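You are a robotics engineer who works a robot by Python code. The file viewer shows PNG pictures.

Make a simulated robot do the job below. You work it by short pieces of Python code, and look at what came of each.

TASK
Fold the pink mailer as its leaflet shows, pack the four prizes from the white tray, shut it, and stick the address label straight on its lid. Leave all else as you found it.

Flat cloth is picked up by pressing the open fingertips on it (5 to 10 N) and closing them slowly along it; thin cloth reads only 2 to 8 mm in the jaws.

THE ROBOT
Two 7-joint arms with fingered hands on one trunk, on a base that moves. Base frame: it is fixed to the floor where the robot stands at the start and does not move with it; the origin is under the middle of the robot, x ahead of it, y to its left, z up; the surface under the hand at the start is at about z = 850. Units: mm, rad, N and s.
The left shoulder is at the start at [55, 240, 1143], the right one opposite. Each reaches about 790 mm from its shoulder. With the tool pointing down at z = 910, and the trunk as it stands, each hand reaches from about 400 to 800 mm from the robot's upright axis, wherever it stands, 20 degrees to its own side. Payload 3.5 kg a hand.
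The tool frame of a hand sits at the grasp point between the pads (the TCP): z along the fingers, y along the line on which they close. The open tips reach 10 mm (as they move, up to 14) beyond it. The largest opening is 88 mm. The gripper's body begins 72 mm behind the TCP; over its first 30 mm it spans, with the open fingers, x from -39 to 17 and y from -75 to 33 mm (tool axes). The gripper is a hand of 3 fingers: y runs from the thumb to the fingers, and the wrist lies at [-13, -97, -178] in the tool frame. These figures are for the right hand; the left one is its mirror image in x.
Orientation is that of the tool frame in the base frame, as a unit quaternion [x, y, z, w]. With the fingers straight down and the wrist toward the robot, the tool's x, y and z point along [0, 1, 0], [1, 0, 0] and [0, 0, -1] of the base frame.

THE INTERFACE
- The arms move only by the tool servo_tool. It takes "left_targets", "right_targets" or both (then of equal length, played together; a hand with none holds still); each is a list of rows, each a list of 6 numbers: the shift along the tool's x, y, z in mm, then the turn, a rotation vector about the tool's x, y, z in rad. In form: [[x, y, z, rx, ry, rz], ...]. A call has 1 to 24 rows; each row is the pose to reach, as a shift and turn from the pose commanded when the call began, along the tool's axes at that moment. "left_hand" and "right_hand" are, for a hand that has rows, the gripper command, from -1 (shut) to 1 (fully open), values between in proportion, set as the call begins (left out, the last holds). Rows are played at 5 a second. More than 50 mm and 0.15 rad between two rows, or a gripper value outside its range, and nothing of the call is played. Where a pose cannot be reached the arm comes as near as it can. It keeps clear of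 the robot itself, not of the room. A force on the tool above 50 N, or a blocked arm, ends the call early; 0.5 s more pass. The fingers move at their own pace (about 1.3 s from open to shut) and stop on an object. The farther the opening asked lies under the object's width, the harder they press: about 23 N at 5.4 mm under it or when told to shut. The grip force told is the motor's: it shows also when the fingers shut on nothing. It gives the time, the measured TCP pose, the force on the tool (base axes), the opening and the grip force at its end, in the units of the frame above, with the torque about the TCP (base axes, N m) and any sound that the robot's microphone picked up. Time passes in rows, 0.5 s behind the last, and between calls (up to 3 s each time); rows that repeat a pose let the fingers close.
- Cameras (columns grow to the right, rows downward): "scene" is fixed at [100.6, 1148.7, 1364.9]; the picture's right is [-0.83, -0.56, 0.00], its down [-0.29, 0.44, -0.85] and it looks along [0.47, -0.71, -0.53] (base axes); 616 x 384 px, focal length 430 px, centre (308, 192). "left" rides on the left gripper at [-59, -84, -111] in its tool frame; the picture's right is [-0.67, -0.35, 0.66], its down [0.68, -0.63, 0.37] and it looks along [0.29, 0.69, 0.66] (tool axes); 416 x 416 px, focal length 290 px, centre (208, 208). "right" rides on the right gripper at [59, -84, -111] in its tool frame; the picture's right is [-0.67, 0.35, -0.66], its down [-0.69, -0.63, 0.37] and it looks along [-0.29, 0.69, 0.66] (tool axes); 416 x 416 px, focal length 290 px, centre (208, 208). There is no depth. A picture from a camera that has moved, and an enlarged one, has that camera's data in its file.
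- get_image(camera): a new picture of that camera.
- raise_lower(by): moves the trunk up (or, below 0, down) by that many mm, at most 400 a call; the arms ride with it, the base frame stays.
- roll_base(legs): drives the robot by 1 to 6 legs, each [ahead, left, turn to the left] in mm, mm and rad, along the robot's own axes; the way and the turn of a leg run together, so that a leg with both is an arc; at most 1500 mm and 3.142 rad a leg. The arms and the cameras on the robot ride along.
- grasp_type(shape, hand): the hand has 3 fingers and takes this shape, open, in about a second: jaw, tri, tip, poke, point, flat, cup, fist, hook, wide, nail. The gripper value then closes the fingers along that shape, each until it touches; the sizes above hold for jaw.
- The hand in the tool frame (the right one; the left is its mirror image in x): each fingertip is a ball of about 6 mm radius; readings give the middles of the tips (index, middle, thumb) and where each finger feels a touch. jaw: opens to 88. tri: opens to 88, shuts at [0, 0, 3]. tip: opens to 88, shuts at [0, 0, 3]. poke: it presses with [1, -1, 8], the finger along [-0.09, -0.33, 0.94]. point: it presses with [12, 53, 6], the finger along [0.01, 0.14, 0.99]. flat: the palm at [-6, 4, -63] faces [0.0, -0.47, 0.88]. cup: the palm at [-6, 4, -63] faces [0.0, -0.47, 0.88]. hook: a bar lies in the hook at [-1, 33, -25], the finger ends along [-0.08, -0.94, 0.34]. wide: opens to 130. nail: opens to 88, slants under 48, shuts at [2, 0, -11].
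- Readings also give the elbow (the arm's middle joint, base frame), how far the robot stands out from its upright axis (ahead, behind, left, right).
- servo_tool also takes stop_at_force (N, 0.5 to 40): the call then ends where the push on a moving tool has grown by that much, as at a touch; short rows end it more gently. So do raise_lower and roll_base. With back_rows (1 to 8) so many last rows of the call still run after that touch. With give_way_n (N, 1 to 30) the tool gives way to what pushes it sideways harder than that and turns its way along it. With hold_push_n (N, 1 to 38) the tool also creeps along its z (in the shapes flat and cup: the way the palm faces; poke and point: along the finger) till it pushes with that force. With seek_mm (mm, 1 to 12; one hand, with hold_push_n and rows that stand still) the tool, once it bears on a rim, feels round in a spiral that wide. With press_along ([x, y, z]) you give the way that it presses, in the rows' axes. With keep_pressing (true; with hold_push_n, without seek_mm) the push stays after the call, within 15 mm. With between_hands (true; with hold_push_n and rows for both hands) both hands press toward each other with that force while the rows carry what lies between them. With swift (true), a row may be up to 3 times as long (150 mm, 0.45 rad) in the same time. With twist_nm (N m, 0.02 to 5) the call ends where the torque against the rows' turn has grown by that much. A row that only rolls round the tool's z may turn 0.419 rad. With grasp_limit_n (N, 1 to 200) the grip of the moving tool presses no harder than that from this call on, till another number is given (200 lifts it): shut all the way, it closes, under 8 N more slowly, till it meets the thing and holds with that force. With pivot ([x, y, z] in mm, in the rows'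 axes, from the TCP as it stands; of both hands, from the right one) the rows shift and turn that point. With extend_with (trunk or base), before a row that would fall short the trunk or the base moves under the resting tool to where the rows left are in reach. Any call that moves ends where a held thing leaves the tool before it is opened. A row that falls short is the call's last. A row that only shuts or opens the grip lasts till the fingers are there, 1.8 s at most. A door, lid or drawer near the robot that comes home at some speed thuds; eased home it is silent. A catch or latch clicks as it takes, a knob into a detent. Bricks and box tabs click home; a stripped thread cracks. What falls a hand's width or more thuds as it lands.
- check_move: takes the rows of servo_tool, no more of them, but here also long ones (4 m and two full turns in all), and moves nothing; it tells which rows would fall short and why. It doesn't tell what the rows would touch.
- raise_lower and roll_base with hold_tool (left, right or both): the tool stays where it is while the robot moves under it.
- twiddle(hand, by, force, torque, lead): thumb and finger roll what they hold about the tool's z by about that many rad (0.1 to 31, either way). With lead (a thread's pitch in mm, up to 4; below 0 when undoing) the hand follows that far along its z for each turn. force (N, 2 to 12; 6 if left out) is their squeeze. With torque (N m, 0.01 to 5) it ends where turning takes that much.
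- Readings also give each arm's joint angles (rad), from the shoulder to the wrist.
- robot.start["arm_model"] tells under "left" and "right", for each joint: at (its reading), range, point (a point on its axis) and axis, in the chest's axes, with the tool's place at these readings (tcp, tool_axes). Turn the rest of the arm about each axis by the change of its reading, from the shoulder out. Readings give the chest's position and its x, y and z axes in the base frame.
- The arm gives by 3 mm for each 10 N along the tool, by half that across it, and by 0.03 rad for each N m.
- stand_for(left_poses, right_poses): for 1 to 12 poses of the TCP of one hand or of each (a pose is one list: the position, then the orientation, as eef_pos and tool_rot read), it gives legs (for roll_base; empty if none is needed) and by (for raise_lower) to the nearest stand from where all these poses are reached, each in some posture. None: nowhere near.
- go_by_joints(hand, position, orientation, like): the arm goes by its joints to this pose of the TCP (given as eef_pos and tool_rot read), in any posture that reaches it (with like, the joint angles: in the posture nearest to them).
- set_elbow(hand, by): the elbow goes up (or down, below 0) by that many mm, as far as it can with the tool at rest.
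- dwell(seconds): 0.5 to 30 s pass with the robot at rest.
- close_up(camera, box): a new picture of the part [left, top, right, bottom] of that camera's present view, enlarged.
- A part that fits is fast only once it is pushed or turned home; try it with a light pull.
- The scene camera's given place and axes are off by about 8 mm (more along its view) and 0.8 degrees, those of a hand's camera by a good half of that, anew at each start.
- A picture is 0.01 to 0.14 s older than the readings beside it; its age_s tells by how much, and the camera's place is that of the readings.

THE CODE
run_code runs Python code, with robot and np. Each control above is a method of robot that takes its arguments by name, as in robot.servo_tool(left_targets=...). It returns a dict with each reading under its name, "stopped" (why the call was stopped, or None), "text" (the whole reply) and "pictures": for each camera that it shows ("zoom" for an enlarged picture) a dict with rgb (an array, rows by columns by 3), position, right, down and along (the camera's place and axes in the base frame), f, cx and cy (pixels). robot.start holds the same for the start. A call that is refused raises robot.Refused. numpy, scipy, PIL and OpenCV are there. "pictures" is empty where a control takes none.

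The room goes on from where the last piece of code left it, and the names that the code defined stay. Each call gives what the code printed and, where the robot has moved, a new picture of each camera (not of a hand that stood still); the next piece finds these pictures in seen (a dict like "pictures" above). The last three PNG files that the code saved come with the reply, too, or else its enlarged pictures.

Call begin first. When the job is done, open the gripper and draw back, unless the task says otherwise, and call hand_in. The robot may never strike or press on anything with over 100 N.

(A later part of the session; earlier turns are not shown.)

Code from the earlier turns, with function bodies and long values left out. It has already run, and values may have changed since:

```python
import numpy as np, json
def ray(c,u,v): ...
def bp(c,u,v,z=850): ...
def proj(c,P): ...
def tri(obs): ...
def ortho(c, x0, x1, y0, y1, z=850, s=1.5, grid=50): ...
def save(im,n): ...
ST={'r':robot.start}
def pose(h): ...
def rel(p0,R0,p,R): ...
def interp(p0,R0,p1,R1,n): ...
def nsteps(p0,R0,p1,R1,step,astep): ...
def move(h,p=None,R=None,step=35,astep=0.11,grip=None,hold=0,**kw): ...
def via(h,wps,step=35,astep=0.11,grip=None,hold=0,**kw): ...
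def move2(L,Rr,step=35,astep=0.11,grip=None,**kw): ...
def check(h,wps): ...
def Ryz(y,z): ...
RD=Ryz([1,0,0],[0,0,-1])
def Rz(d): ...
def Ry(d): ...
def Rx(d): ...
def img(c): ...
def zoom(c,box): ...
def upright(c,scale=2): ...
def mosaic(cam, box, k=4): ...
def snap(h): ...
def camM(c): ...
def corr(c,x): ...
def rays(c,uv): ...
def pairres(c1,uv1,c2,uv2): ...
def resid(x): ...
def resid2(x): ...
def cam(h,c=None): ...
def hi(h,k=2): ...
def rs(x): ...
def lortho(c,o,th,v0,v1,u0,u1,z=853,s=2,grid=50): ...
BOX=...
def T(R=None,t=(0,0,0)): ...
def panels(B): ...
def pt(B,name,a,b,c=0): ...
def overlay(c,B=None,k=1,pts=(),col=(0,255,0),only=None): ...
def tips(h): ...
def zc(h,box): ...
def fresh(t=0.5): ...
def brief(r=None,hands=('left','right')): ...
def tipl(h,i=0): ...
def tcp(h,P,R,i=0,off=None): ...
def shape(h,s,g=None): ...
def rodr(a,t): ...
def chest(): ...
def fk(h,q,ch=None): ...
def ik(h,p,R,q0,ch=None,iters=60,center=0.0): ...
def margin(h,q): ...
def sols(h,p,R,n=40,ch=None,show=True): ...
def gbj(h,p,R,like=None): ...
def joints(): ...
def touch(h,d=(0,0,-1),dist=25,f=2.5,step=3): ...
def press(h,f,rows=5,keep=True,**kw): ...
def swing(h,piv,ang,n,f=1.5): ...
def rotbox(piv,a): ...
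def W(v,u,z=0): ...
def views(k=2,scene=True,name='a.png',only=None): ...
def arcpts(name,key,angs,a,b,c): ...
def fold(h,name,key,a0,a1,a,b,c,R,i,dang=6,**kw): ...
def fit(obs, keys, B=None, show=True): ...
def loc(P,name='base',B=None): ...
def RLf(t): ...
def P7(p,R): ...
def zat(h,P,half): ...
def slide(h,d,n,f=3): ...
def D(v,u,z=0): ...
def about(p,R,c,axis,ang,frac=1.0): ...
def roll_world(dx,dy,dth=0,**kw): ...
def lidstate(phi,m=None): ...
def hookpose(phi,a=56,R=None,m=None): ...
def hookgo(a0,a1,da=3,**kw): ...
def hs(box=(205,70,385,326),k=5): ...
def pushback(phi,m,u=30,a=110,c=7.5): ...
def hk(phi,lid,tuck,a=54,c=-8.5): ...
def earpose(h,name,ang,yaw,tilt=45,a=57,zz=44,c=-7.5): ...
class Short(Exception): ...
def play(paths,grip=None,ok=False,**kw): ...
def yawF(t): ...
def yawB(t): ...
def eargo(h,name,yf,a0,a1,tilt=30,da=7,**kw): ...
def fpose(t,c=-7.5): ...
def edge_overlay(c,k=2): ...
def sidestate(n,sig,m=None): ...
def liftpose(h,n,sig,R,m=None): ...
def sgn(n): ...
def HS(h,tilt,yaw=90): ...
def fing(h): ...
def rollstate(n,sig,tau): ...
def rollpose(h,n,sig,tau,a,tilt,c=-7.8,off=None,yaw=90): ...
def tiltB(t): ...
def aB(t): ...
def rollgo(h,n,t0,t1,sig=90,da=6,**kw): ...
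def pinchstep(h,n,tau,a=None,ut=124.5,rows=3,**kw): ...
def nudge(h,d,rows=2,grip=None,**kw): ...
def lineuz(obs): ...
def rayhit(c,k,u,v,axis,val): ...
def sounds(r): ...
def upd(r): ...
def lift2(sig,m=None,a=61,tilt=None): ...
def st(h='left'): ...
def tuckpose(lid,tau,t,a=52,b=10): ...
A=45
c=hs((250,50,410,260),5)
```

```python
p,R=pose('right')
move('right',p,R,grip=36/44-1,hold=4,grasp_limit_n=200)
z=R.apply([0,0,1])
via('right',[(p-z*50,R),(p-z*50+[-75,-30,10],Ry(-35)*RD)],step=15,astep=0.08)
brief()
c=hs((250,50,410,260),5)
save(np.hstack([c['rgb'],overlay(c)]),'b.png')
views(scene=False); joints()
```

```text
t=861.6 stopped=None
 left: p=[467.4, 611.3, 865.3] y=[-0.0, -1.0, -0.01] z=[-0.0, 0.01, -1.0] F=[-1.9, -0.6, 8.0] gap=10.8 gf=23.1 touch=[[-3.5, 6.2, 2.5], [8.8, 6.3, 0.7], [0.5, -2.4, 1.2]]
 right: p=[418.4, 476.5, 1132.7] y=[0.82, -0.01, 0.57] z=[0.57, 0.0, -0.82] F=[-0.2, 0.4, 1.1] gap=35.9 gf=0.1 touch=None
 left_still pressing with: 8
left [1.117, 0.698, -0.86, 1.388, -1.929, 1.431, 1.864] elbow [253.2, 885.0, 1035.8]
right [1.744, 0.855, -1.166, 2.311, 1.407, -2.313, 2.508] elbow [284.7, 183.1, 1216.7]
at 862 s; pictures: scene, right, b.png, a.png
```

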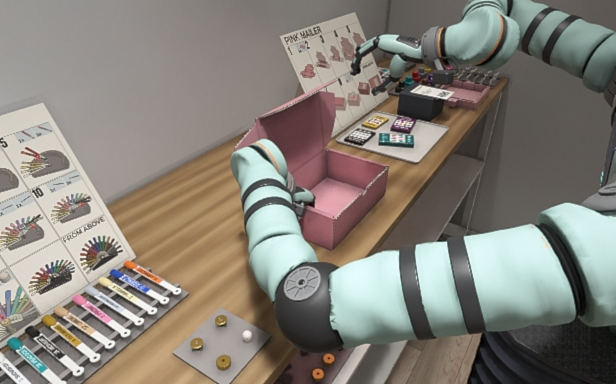

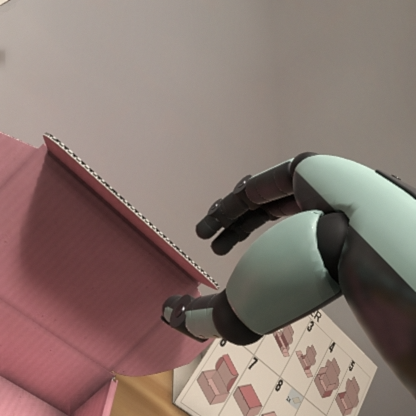

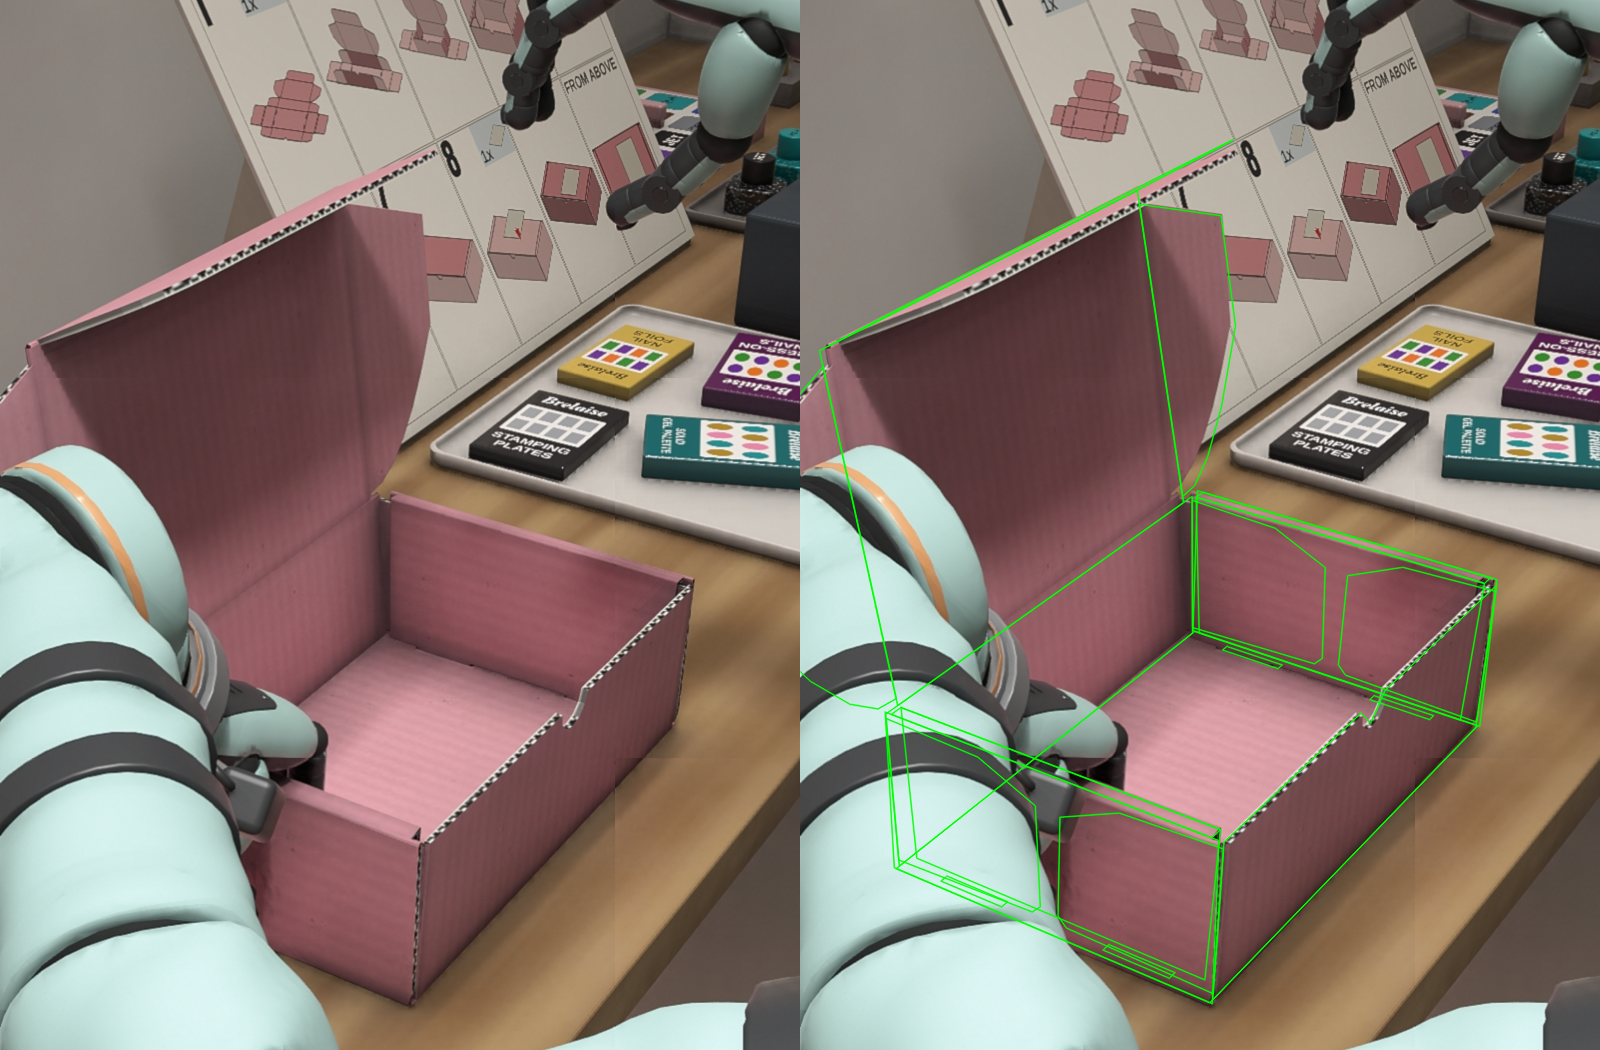

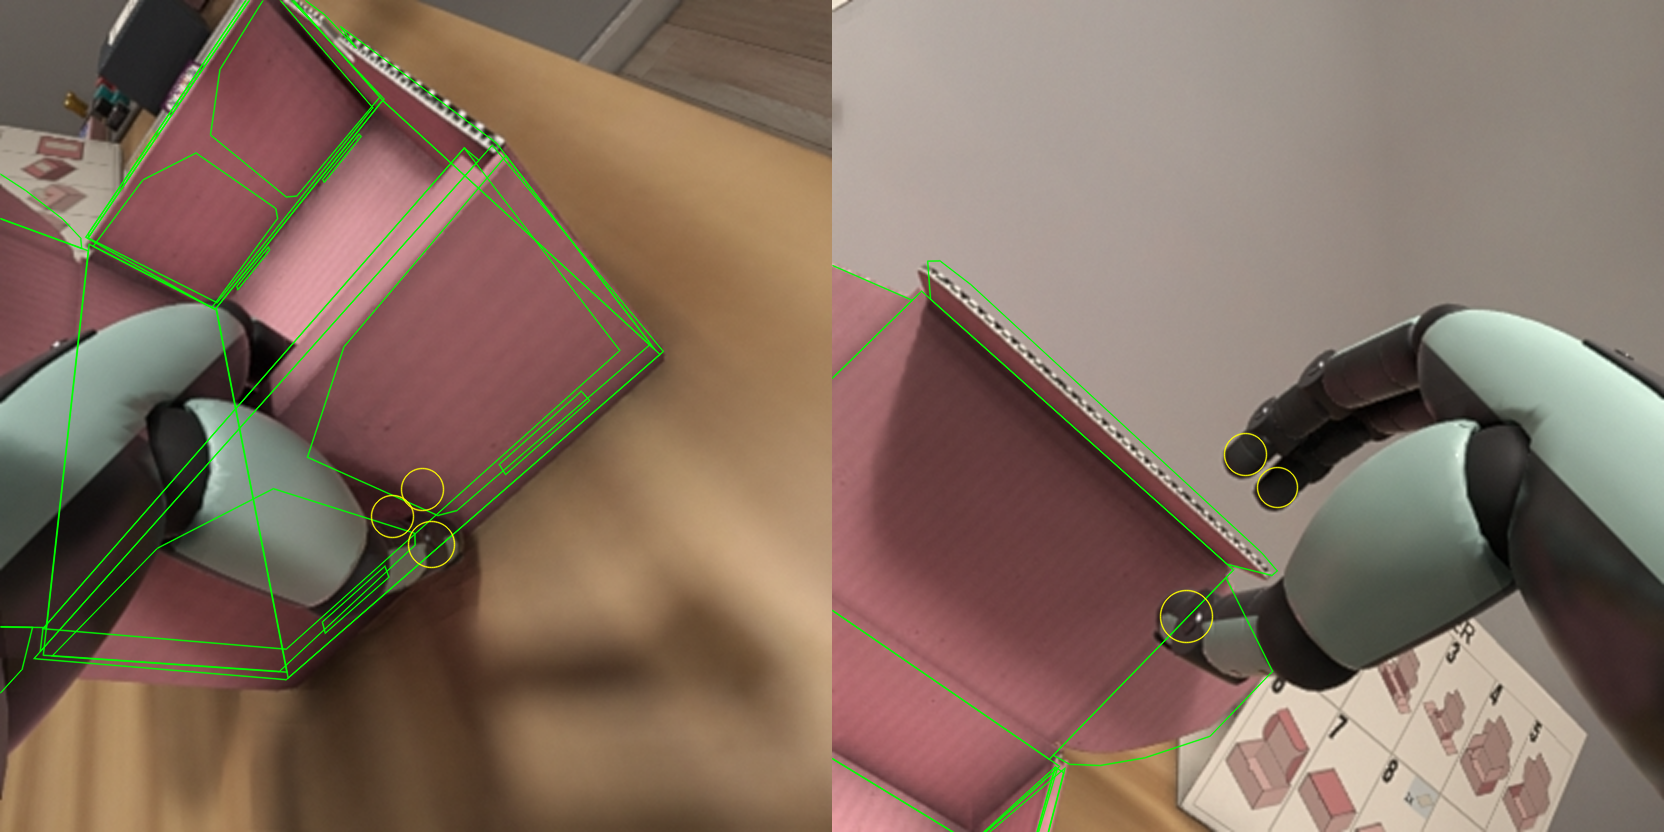

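```python
nudge('left',D(0,0,3),rows=3)
nudge('left',D(0,0,0),rows=4,grip=18/44-1)
nudge('left',D(0,0,0),rows=4,grip=34/44-1)
p,R=pose('left')
via('left',[(p+[0,0,40],R),(p+[-20,0,100],R),(p+[-60,60,140],R)],step=20,grasp_limit_n=200)
brief()
c=hs((250,50,410,260),5)
save(np.hstack([c['rgb'],overlay(c)]),'b.png')
views(scene=False); joints()
```

```text
nudge None {} gap 10.7 gf 22.9 F [0.34, -0.66, 1.61] [[-3.3, 6.2, 2.2], [9.2, 5.7, 1.2], [0.7, -2.8, 1.3]] tips [  6.2 105.2  12.5] [ -2.  121.4  12.8]
  SOUND ['heard: click, click']
nudge None {'heard': 'click, click'} gap 17.8 gf 0.2 F [0.42, 0.0, -0.41] [[-3.2, 4.9, 2.0], None, [0.7, -5.0, 1.4]] tips [  8.  103.5  12.7] [ -0.8 126.2  13.8]
nudge None {} gap 35.9 gf 0.1 F [0.0, -0.04, -0.08] None tips [ 8.9 91.9 10.8] [ -2.1 138.5  13.2]
t=869.7 stopped=None
 left: p=[409.2, 672.4, 1006.2] y=[-0.0, -1.0, -0.01] z=[-0.0, 0.01, -1.0] F=[-0.5, 0.5, -0.1] gap=35.9 gf=0.1 touch=None
 right: p=[420.4, 475.9, 1132.4] y=[0.82, -0.01, 0.57] z=[0.57, 0.0, -0.82] F=[0.6, 0.0, -0.1] gap=35.9 gf=0.1 touch=None
left [1.173, 1.033, -0.698, 1.775, -1.796, 1.632, 2.002] elbow [226.4, 963.6, 1103.4]
right [1.745, 0.855, -1.164, 2.309, 1.41, -2.314, 2.51] elbow [284.7, 181.7, 1219.0]
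at 870 s; pictures: scene, left, b.png, a.png
```

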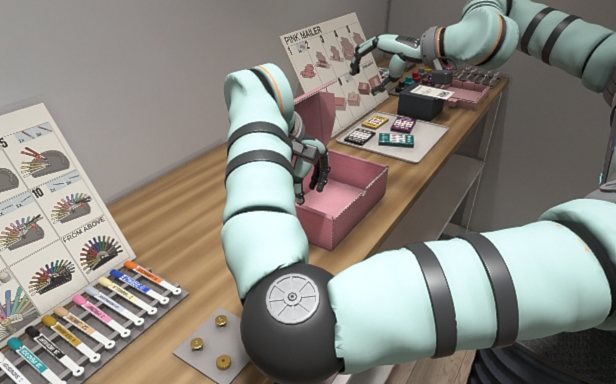

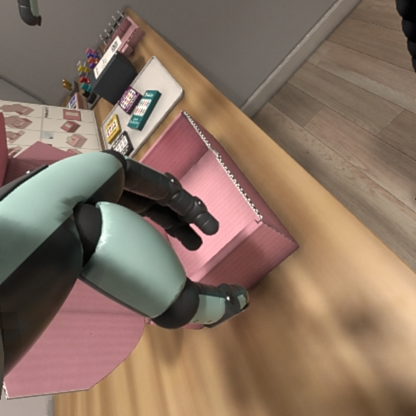

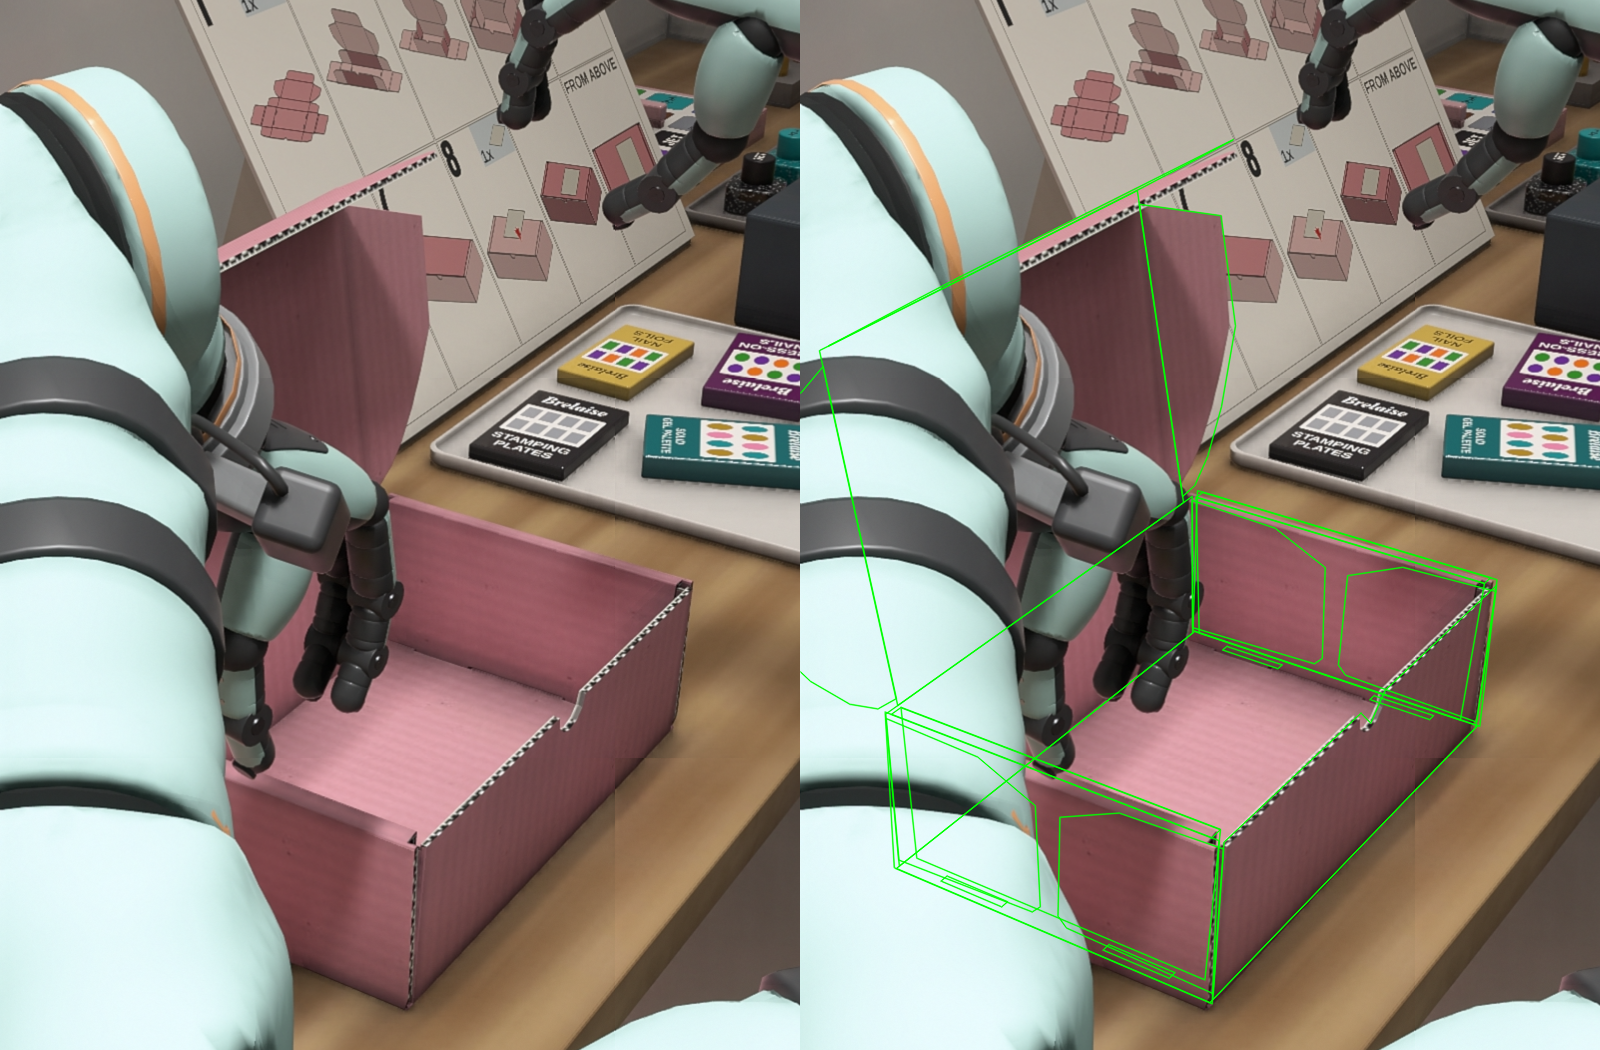

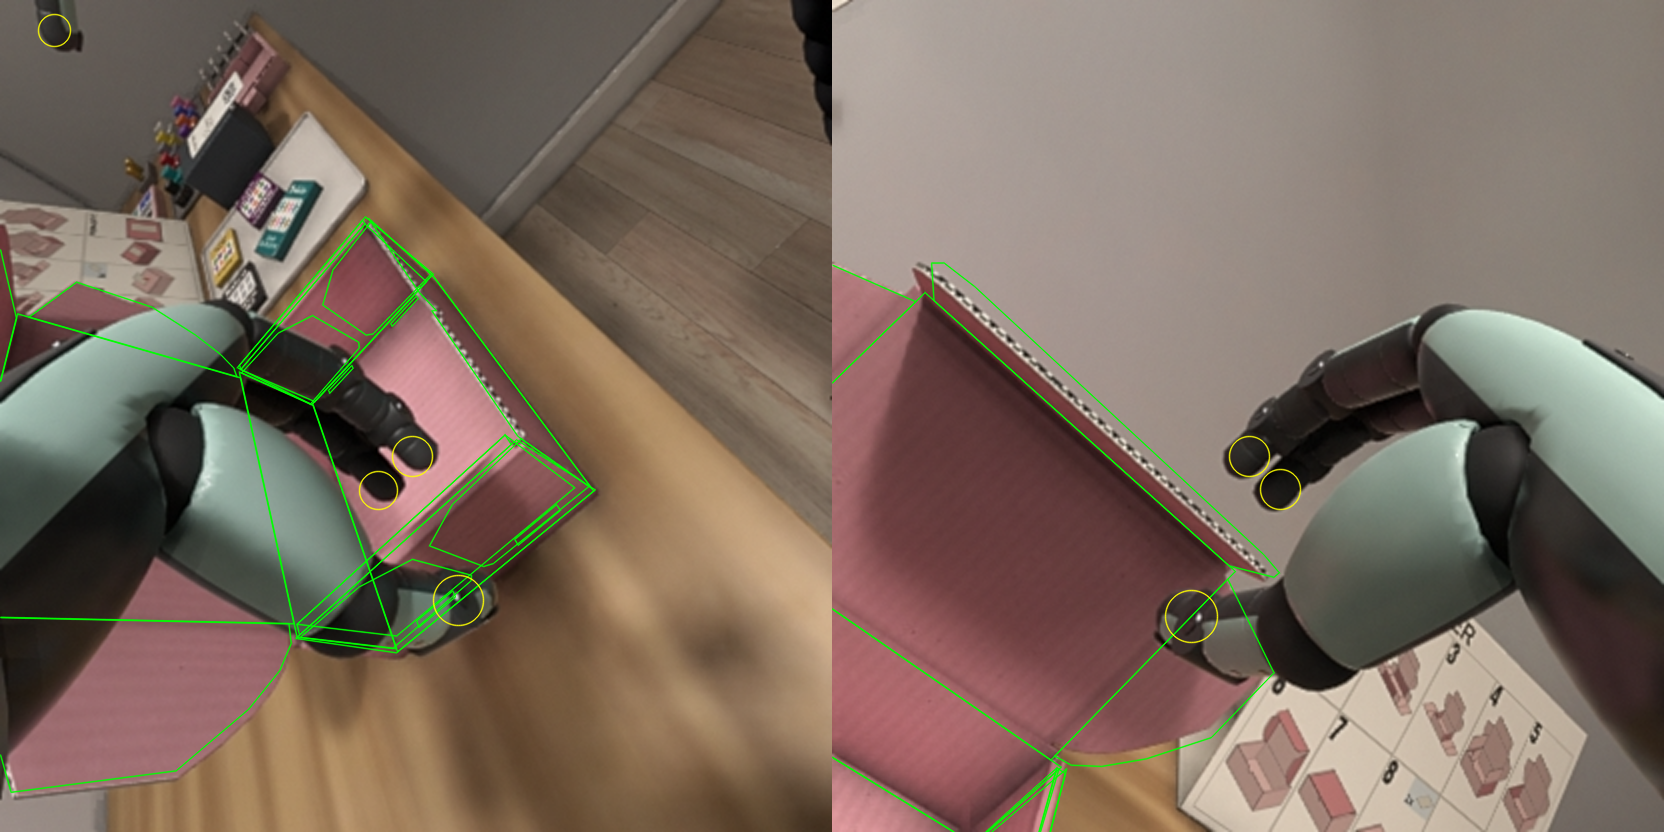

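```python
via('right',[(np.array([400,470,1060.]),Ry(-15)*RD),(np.array([400,490,1000.]),RD)],grip=76/44-1)
p,R=pose('left')
move('left',p+[-20,30,20],R)
roll_world(52,-20,0)
brief();joints();print(ST['r']['robot x, y, heading'])
views(scene=True)
```

```text
roll None [-14.9, 508.8, -0.0]
t=874.5 stopped=None
 left: p=[442.4, 682.5, 1025.1] y=[-0.0, -1.0, -0.01] z=[-0.0, 0.01, -1.0] F=[-0.25, 0.27, -0.67] gap=35.9 gf=0.0 touch=None
 right: p=[449.1, 468.4, 1000.2] y=[1.0, 0.01, -0.0] z=[-0.0, 0.0, -1.0] F=[0.32, -0.42, 0.27] gap=76.3 gf=0.0 touch=None
left [1.136, 1.141, -0.635, 1.843, -1.731, 1.665, 1.977] elbow [258.6, 969.0, 1117.7]
right [1.58, 0.771, -1.168, 2.101, 1.658, -2.046, 2.286] elbow [342.6, 168.0, 1162.9]
[-15.2, 508.9, -0.0]
at 874 s; pictures: scene, right, left, a.png, b.png
```

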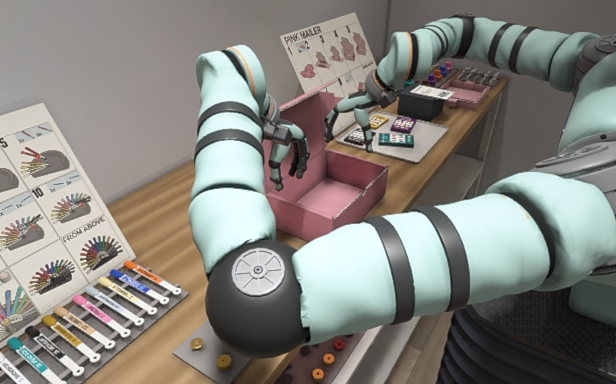

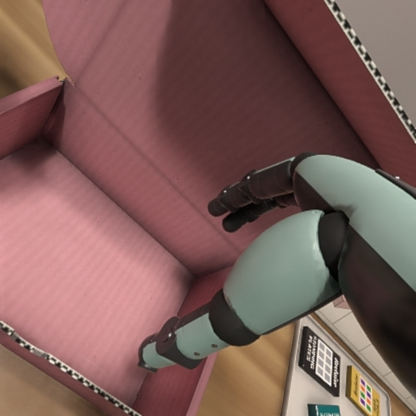

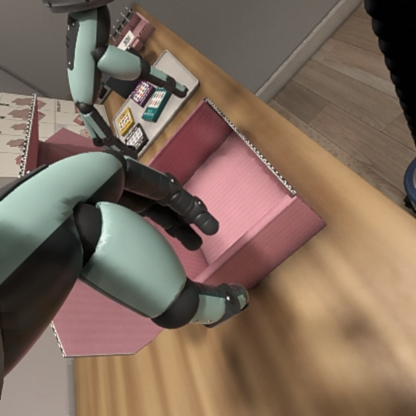

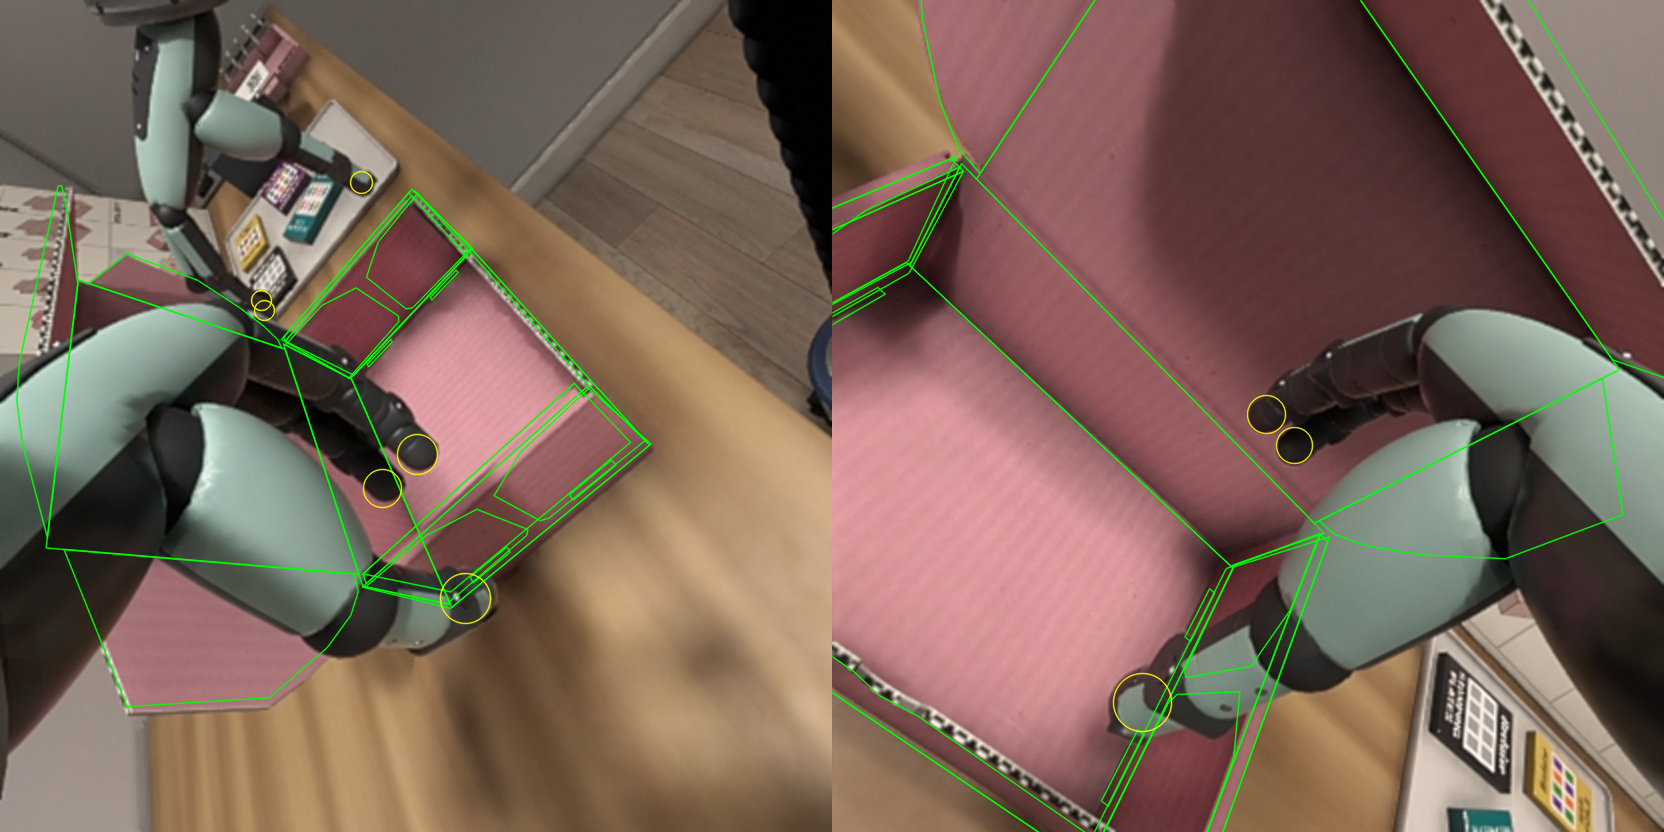

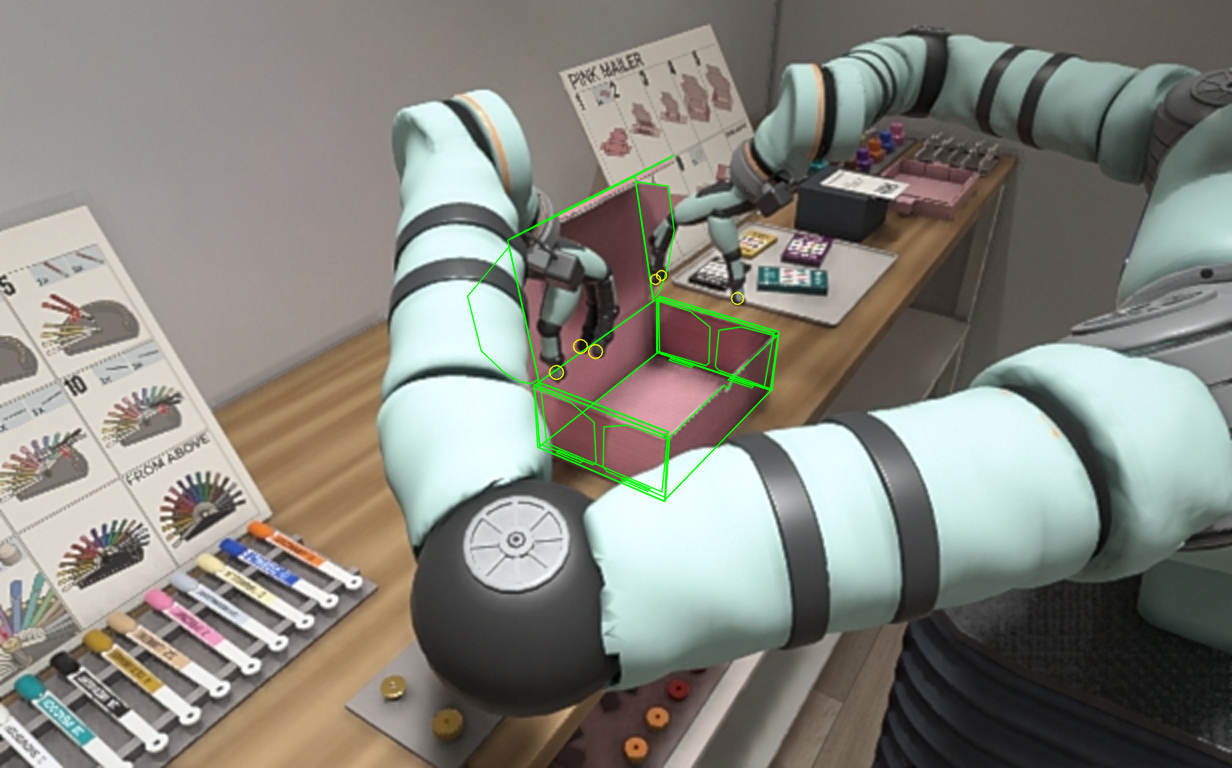

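```python
Rb=Rz(BOX['th'])*RD
via('right',[(W(-3,5,110),Rb),(W(-1,5,22),Rb)],step=25,stop_at_force=6)
touch('right')
press('right',18)
shape('left','poke')
brief();print([np.round(loc(t),1) for t in tips('right')]); print(ST['r']['left_fingertips'])
def wingpose(h,w,lid,a=52,hh=78,tilt=50,yaw=95,gap=0):
    s=1 if h=='left' else -1
    B=dict(BOX); B['lid']=lid; key='wingL' if s>0 else 'wingR'; B[key]=w
    P=pt(B,key,a,-s*hh,-2.5-6-gap)
    R=Rz(BOX['th']-s*yaw)*Ry(-tilt)*RD
    return P-R.apply([-s*1.5,3.5,3.5]),R
for w in [0,30,60,90,100]:
    p,R=wingpose('left',w,-9); print(w,np.round(loc(p),1),np.round(R.apply([0,0,1]),2))
p,R=wingpose('left',0,-9,gap=12)
sols('left',p,R)
print(check('left',[(p+[-60,110,50],R),(p+[0,70,10],R),(p,R),wingpose('left',50,-5),wingpose('left',100,-5)]))
```

```text
touch right [510.6 508.8 860.7] [1.0, -0.4, 0.5] None
t=886.4 stopped=None
 left: p=[440.8, 681.7, 1027.1] y=[-0.0, -1.0, -0.01] z=[-0.0, 0.01, -1.0] F=[0.13, 0.05, -0.21] gap=0.0 gf=0.0 touch=None
 right: p=[466.6, 504.1, 861.5] y=[1.0, -0.02, 0.02] z=[0.02, -0.0, -1.0] F=[-2.1, -0.88, 18.98] gap=75.0 gf=0.0 touch=[None, [-7.8, 45.5, 8.8], [1.9, -49.7, 7.2]]
 right_still pressing with: 18
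[array([42.7, 11.7,  7. ]), array([43.4, -2.5,  7. ]), array([-45.3,   6.7,   6.1])]
[[-2.6, -1.0, 1.8], [7.7, -3.2, -39.1], [-6.5, -1.9, -34.2]]
0 [101.7 161.8 146.5] [-0.1 -0.8 -0.6]
30 [ 75.  159.1 151.6] [-0.1 -0.8 -0.6]
60 [ 53.3 143.1 155.9] [-0.1 -0.8 -0.6]
90 [ 42.3 118.3 158. ] [-0.1 -0.8 -0.6]
100 [ 41.6 109.1 158.1] [-0.1 -0.8 -0.6]
   [1.36, 0.69, -1.16, 0.5, -0.78, 1.95, 0.74] margin 0.46 elbow [ 334.4  842.3 1091.9]
   [1.5, 0.7, -1.79, 0.49, -2.07, -1.98, -1.25] margin 0.46 elbow [ 341.   836.3 1117.1]
   [1.26, 0.61, -0.62, 0.49, -1.33, 2.03, 0.83] margin 0.46 elbow [ 331.4  834.2 1070. ]
   [1.25, 0.35, 0.51, 0.48, 2.34, -2.45, -0.59] margin 0.41 elbow [ 336.2  791.7 1051.9]
left hand would fall short: row 2 (row 2: the arm is stretched; short by 11.0 mm and 0.0 rad; another posture of the arm reaches the last pose; with extend_with the robot looks for a place from which the rows are in reach)
left fingertips at the last pose, as now bent (base frame): [[504.0, 604.0, 1004.0], [517.0, 636.0, 1028.0], [502.0, 633.0, 1026.0]]
at 886 s; pictures: scene, right, left
```

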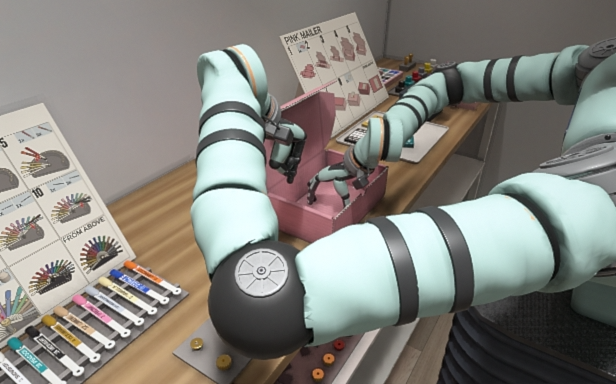

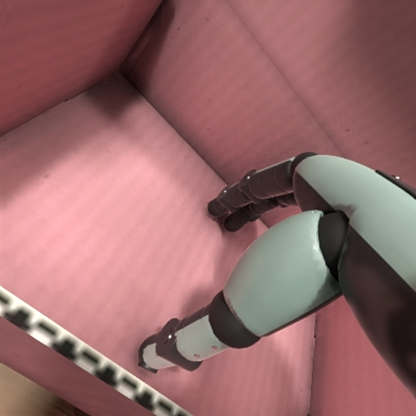

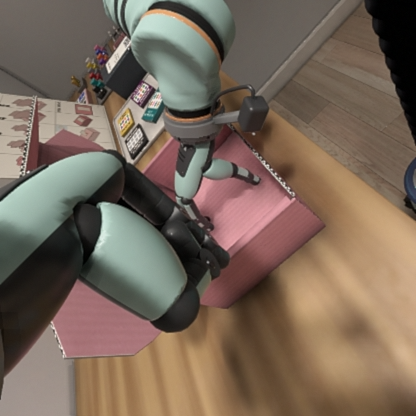

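```python
kw=dict(tilt=45,yaw=82,a=50)
p,R=wingpose('left',0,-9,gap=12,**kw)
wps=[(p+[-90,70,40],R),(p+[-10,55,10],R),(p+[0,30,0],R),(p,R)]
print(check('left',wps+[wingpose('left',50,-5,**kw),wingpose('left',100,-5,**kw)]))
via('left',wps[:2])
via('left',wps[2:],step=15,stop_at_force=3)
brief();joints()
views(scene=True)
```

```text
every row is in reach
left fingertips at the last pose, as now bent (base frame): [[505.0, 605.0, 1004.0], [511.0, 636.0, 1031.0], [497.0, 630.0, 1028.0]]
t=892.6 stopped=None
 left: p=[581.1, 654.5, 997.5] y=[0.09, -0.7, 0.71] z=[0.09, -0.7, -0.71] F=[-0.5, 0.5, 0.8] gap=0.0 gf=0.1 touch=None
 right: p=[466.5, 504.1, 861.8] y=[1.0, -0.02, 0.02] z=[0.02, 0.0, -1.0] F=[-3.8, -0.3, 18.8] gap=75.3 gf=0.0 touch=[None, [-8.1, 46.3, 10.5], [2.4, -49.3, 7.6]]
 right_still pressing with: 18
left [0.995, 0.735, -0.421, 1.091, -1.299, 1.468, 1.389] elbow [286.8, 894.4, 1024.5]
right [1.344, 0.55, -1.337, 1.869, 1.189, -1.866, 2.234] elbow [342.0, 210.3, 1068.1]
at 893 s; pictures: scene, left, a.png, b.png
```

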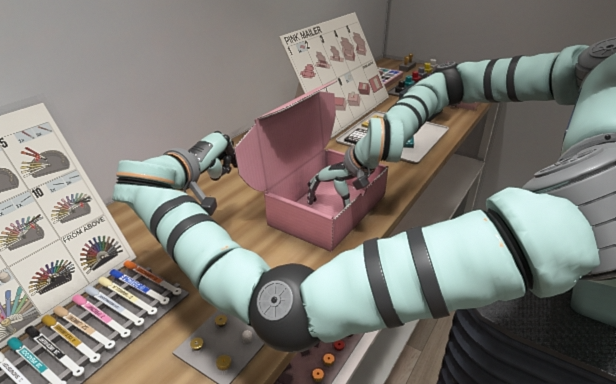

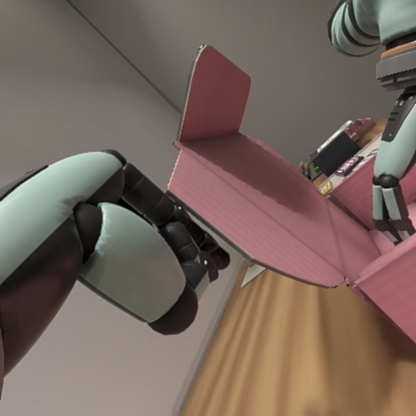

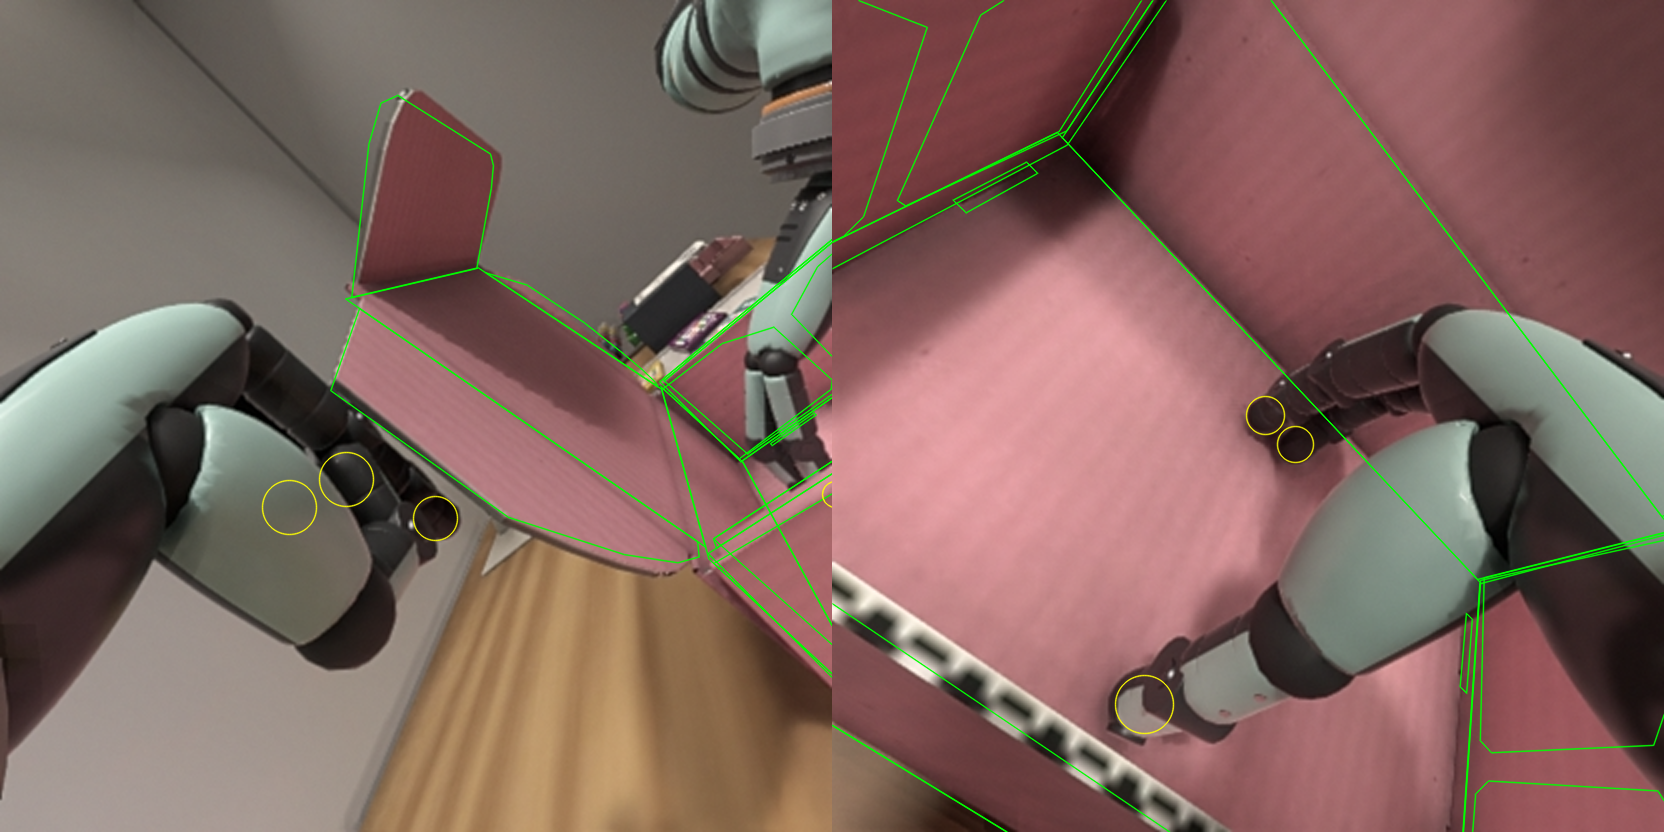

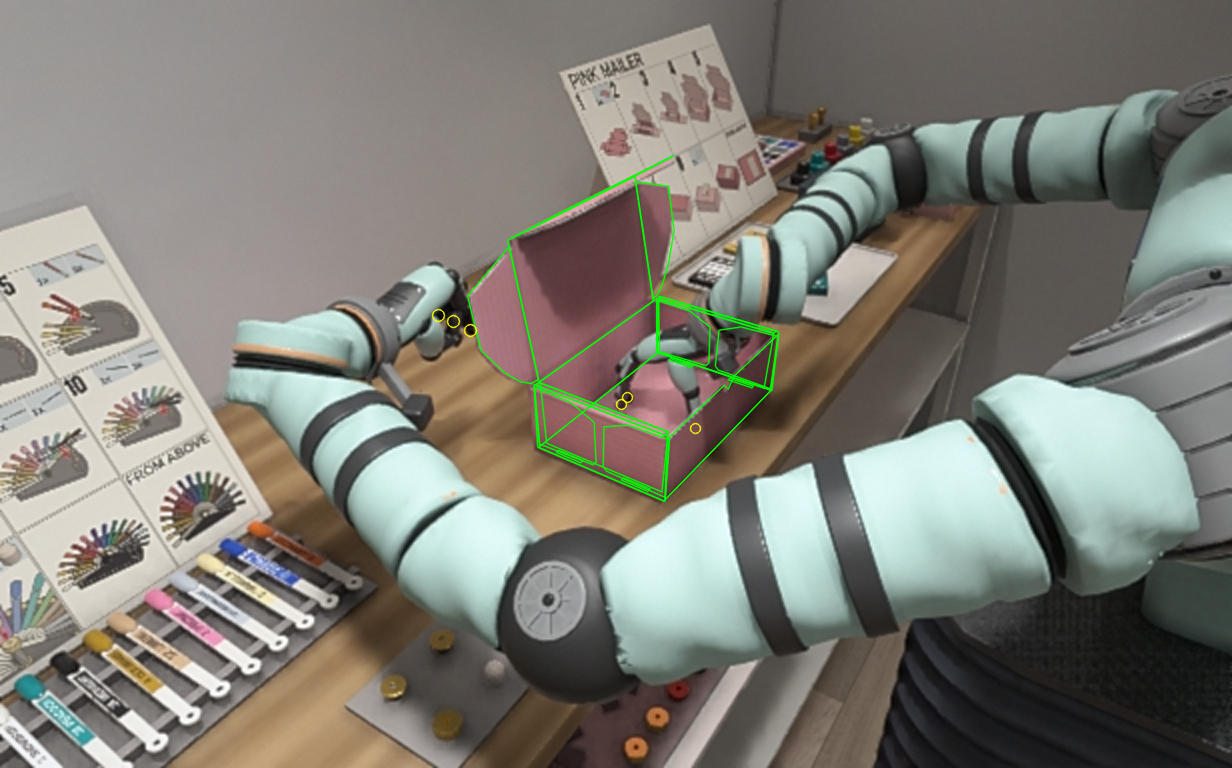

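```python
def wingrun(h,seq,**kw):
    for w,lid in seq:
        p,R=wingpose(h,w,lid,**kw)
        move(h,p,R,step=6,hold=1)
        F=np.array(ST['r'][h+'_contact_force'])
        print(w,lid,F,ST['r'][h+'_touch'],np.round(pose(h)[0]-p,1))
        BOX['lid']=lid; BOX['wingL' if h=='left' else 'wingR']=w
        if np.linalg.norm(F)>9: print('force!'); break
wingrun('left',[(0,-8),(15,-5),(30,-3),(45,-2),(60,-2)],**kw)
views(scene=True)
```

```text
0 -8 [ 0.1  0.4 -0.5] [[-8.9, 11.1, -33.1], None, None] [ 0.2 -0.1 -0.3]
Traceback (most recent call last):
  File "code124", line 9, in <module>
    wingrun('left',[(0,-8),(15,-5),(30,-3),(45,-2),(60,-2)],**kw)
    ~~~~~~~^^^^^^^^^^^^^^^^^^^^^^^^^^^^^^^^^^^^^^^^^^^^^^^^^^^^^^
  File "code124", line 6, in wingrun
    print(w,lid,F,ST['r'][h+'_touch'],np.round(pose(h)[0]-p,1))
                  ~~~~~~~^^^^^^^^^^^^
KeyError: 'left_touch'
at 895 s; pictures: scene, left
```

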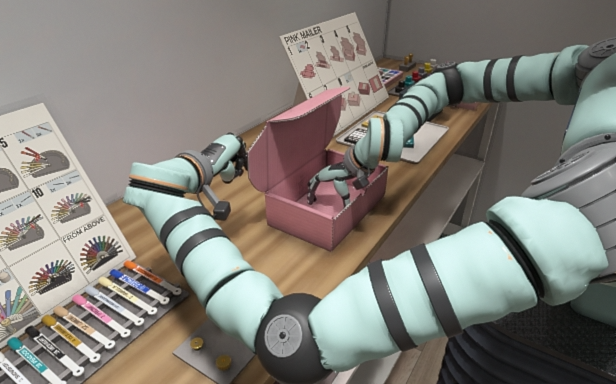

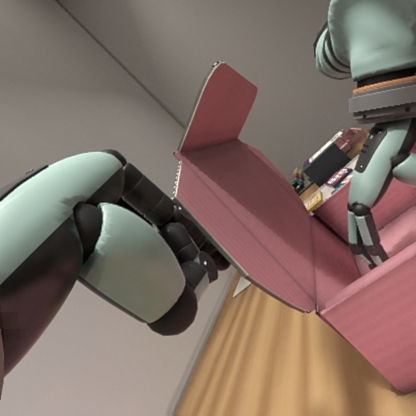

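```python
p,R=wingpose('left',0,-9,gap=14,**kw)
move('left',p,R,step=15)
p,R=pose('right')
via('right',[(p+[0,0,25],R),(W(-10,0,105),R)],step=25)
R90=Rz(BOX['th']+90)*RD
wps=[(W(-25,0,115),Rz(BOX['th']+45)*RD),(W(-42,20,110),R90),(W(-42,20,24),R90),(W(20,20,24),R90)]
print(check('right',wps))
sols('right',W(20,20,10),R90)
views(scene=True)
```

```text
every row is in reach
right fingertips at the last pose, as now bent (base frame): [[483.0, 561.0, 871.0], [498.0, 560.0, 870.0], [487.0, 472.0, 871.0]]
   [1.28, 0.61, -1.14, 1.45, 1.93, -1.15, -0.3] margin 0.93 elbow [ 335.   184.5 1059.4]
   [1.21, 0.57, -1.03, 1.45, -1.94, 1.24, 2.19] margin 0.81 elbow [ 329.4  188.  1041.3]
   [1.6, 0.67, -1.63, 1.46, -1.28, 0.75, 2.21] margin 0.79 elbow [ 353.7  195.1 1144.3]
   [0.99, 0.36, -0.62, 1.44, 1.7, -1.65, -0.19] margin 0.76 elbow [299.6 224.1 972. ]
   [1.8, 0.62, -1.95, 1.45, -0.77, 0.55, 1.99] margin 0.62 elbow [ 357.9  222.4 1193.5]
   [2.1, 0.4, -2.47, 1.44, -2.39, -0.55, -1.77] margin 0.10 elbow [ 347.8  303.3 1254.8]
   [0.87, -0.33, 0.24, 1.43, 2.51, 2.43, 1.0] margin 0.07 elbow [233.5 390.3 933.9]
at 897 s; pictures: scene, right, left, a.png, b.png
```

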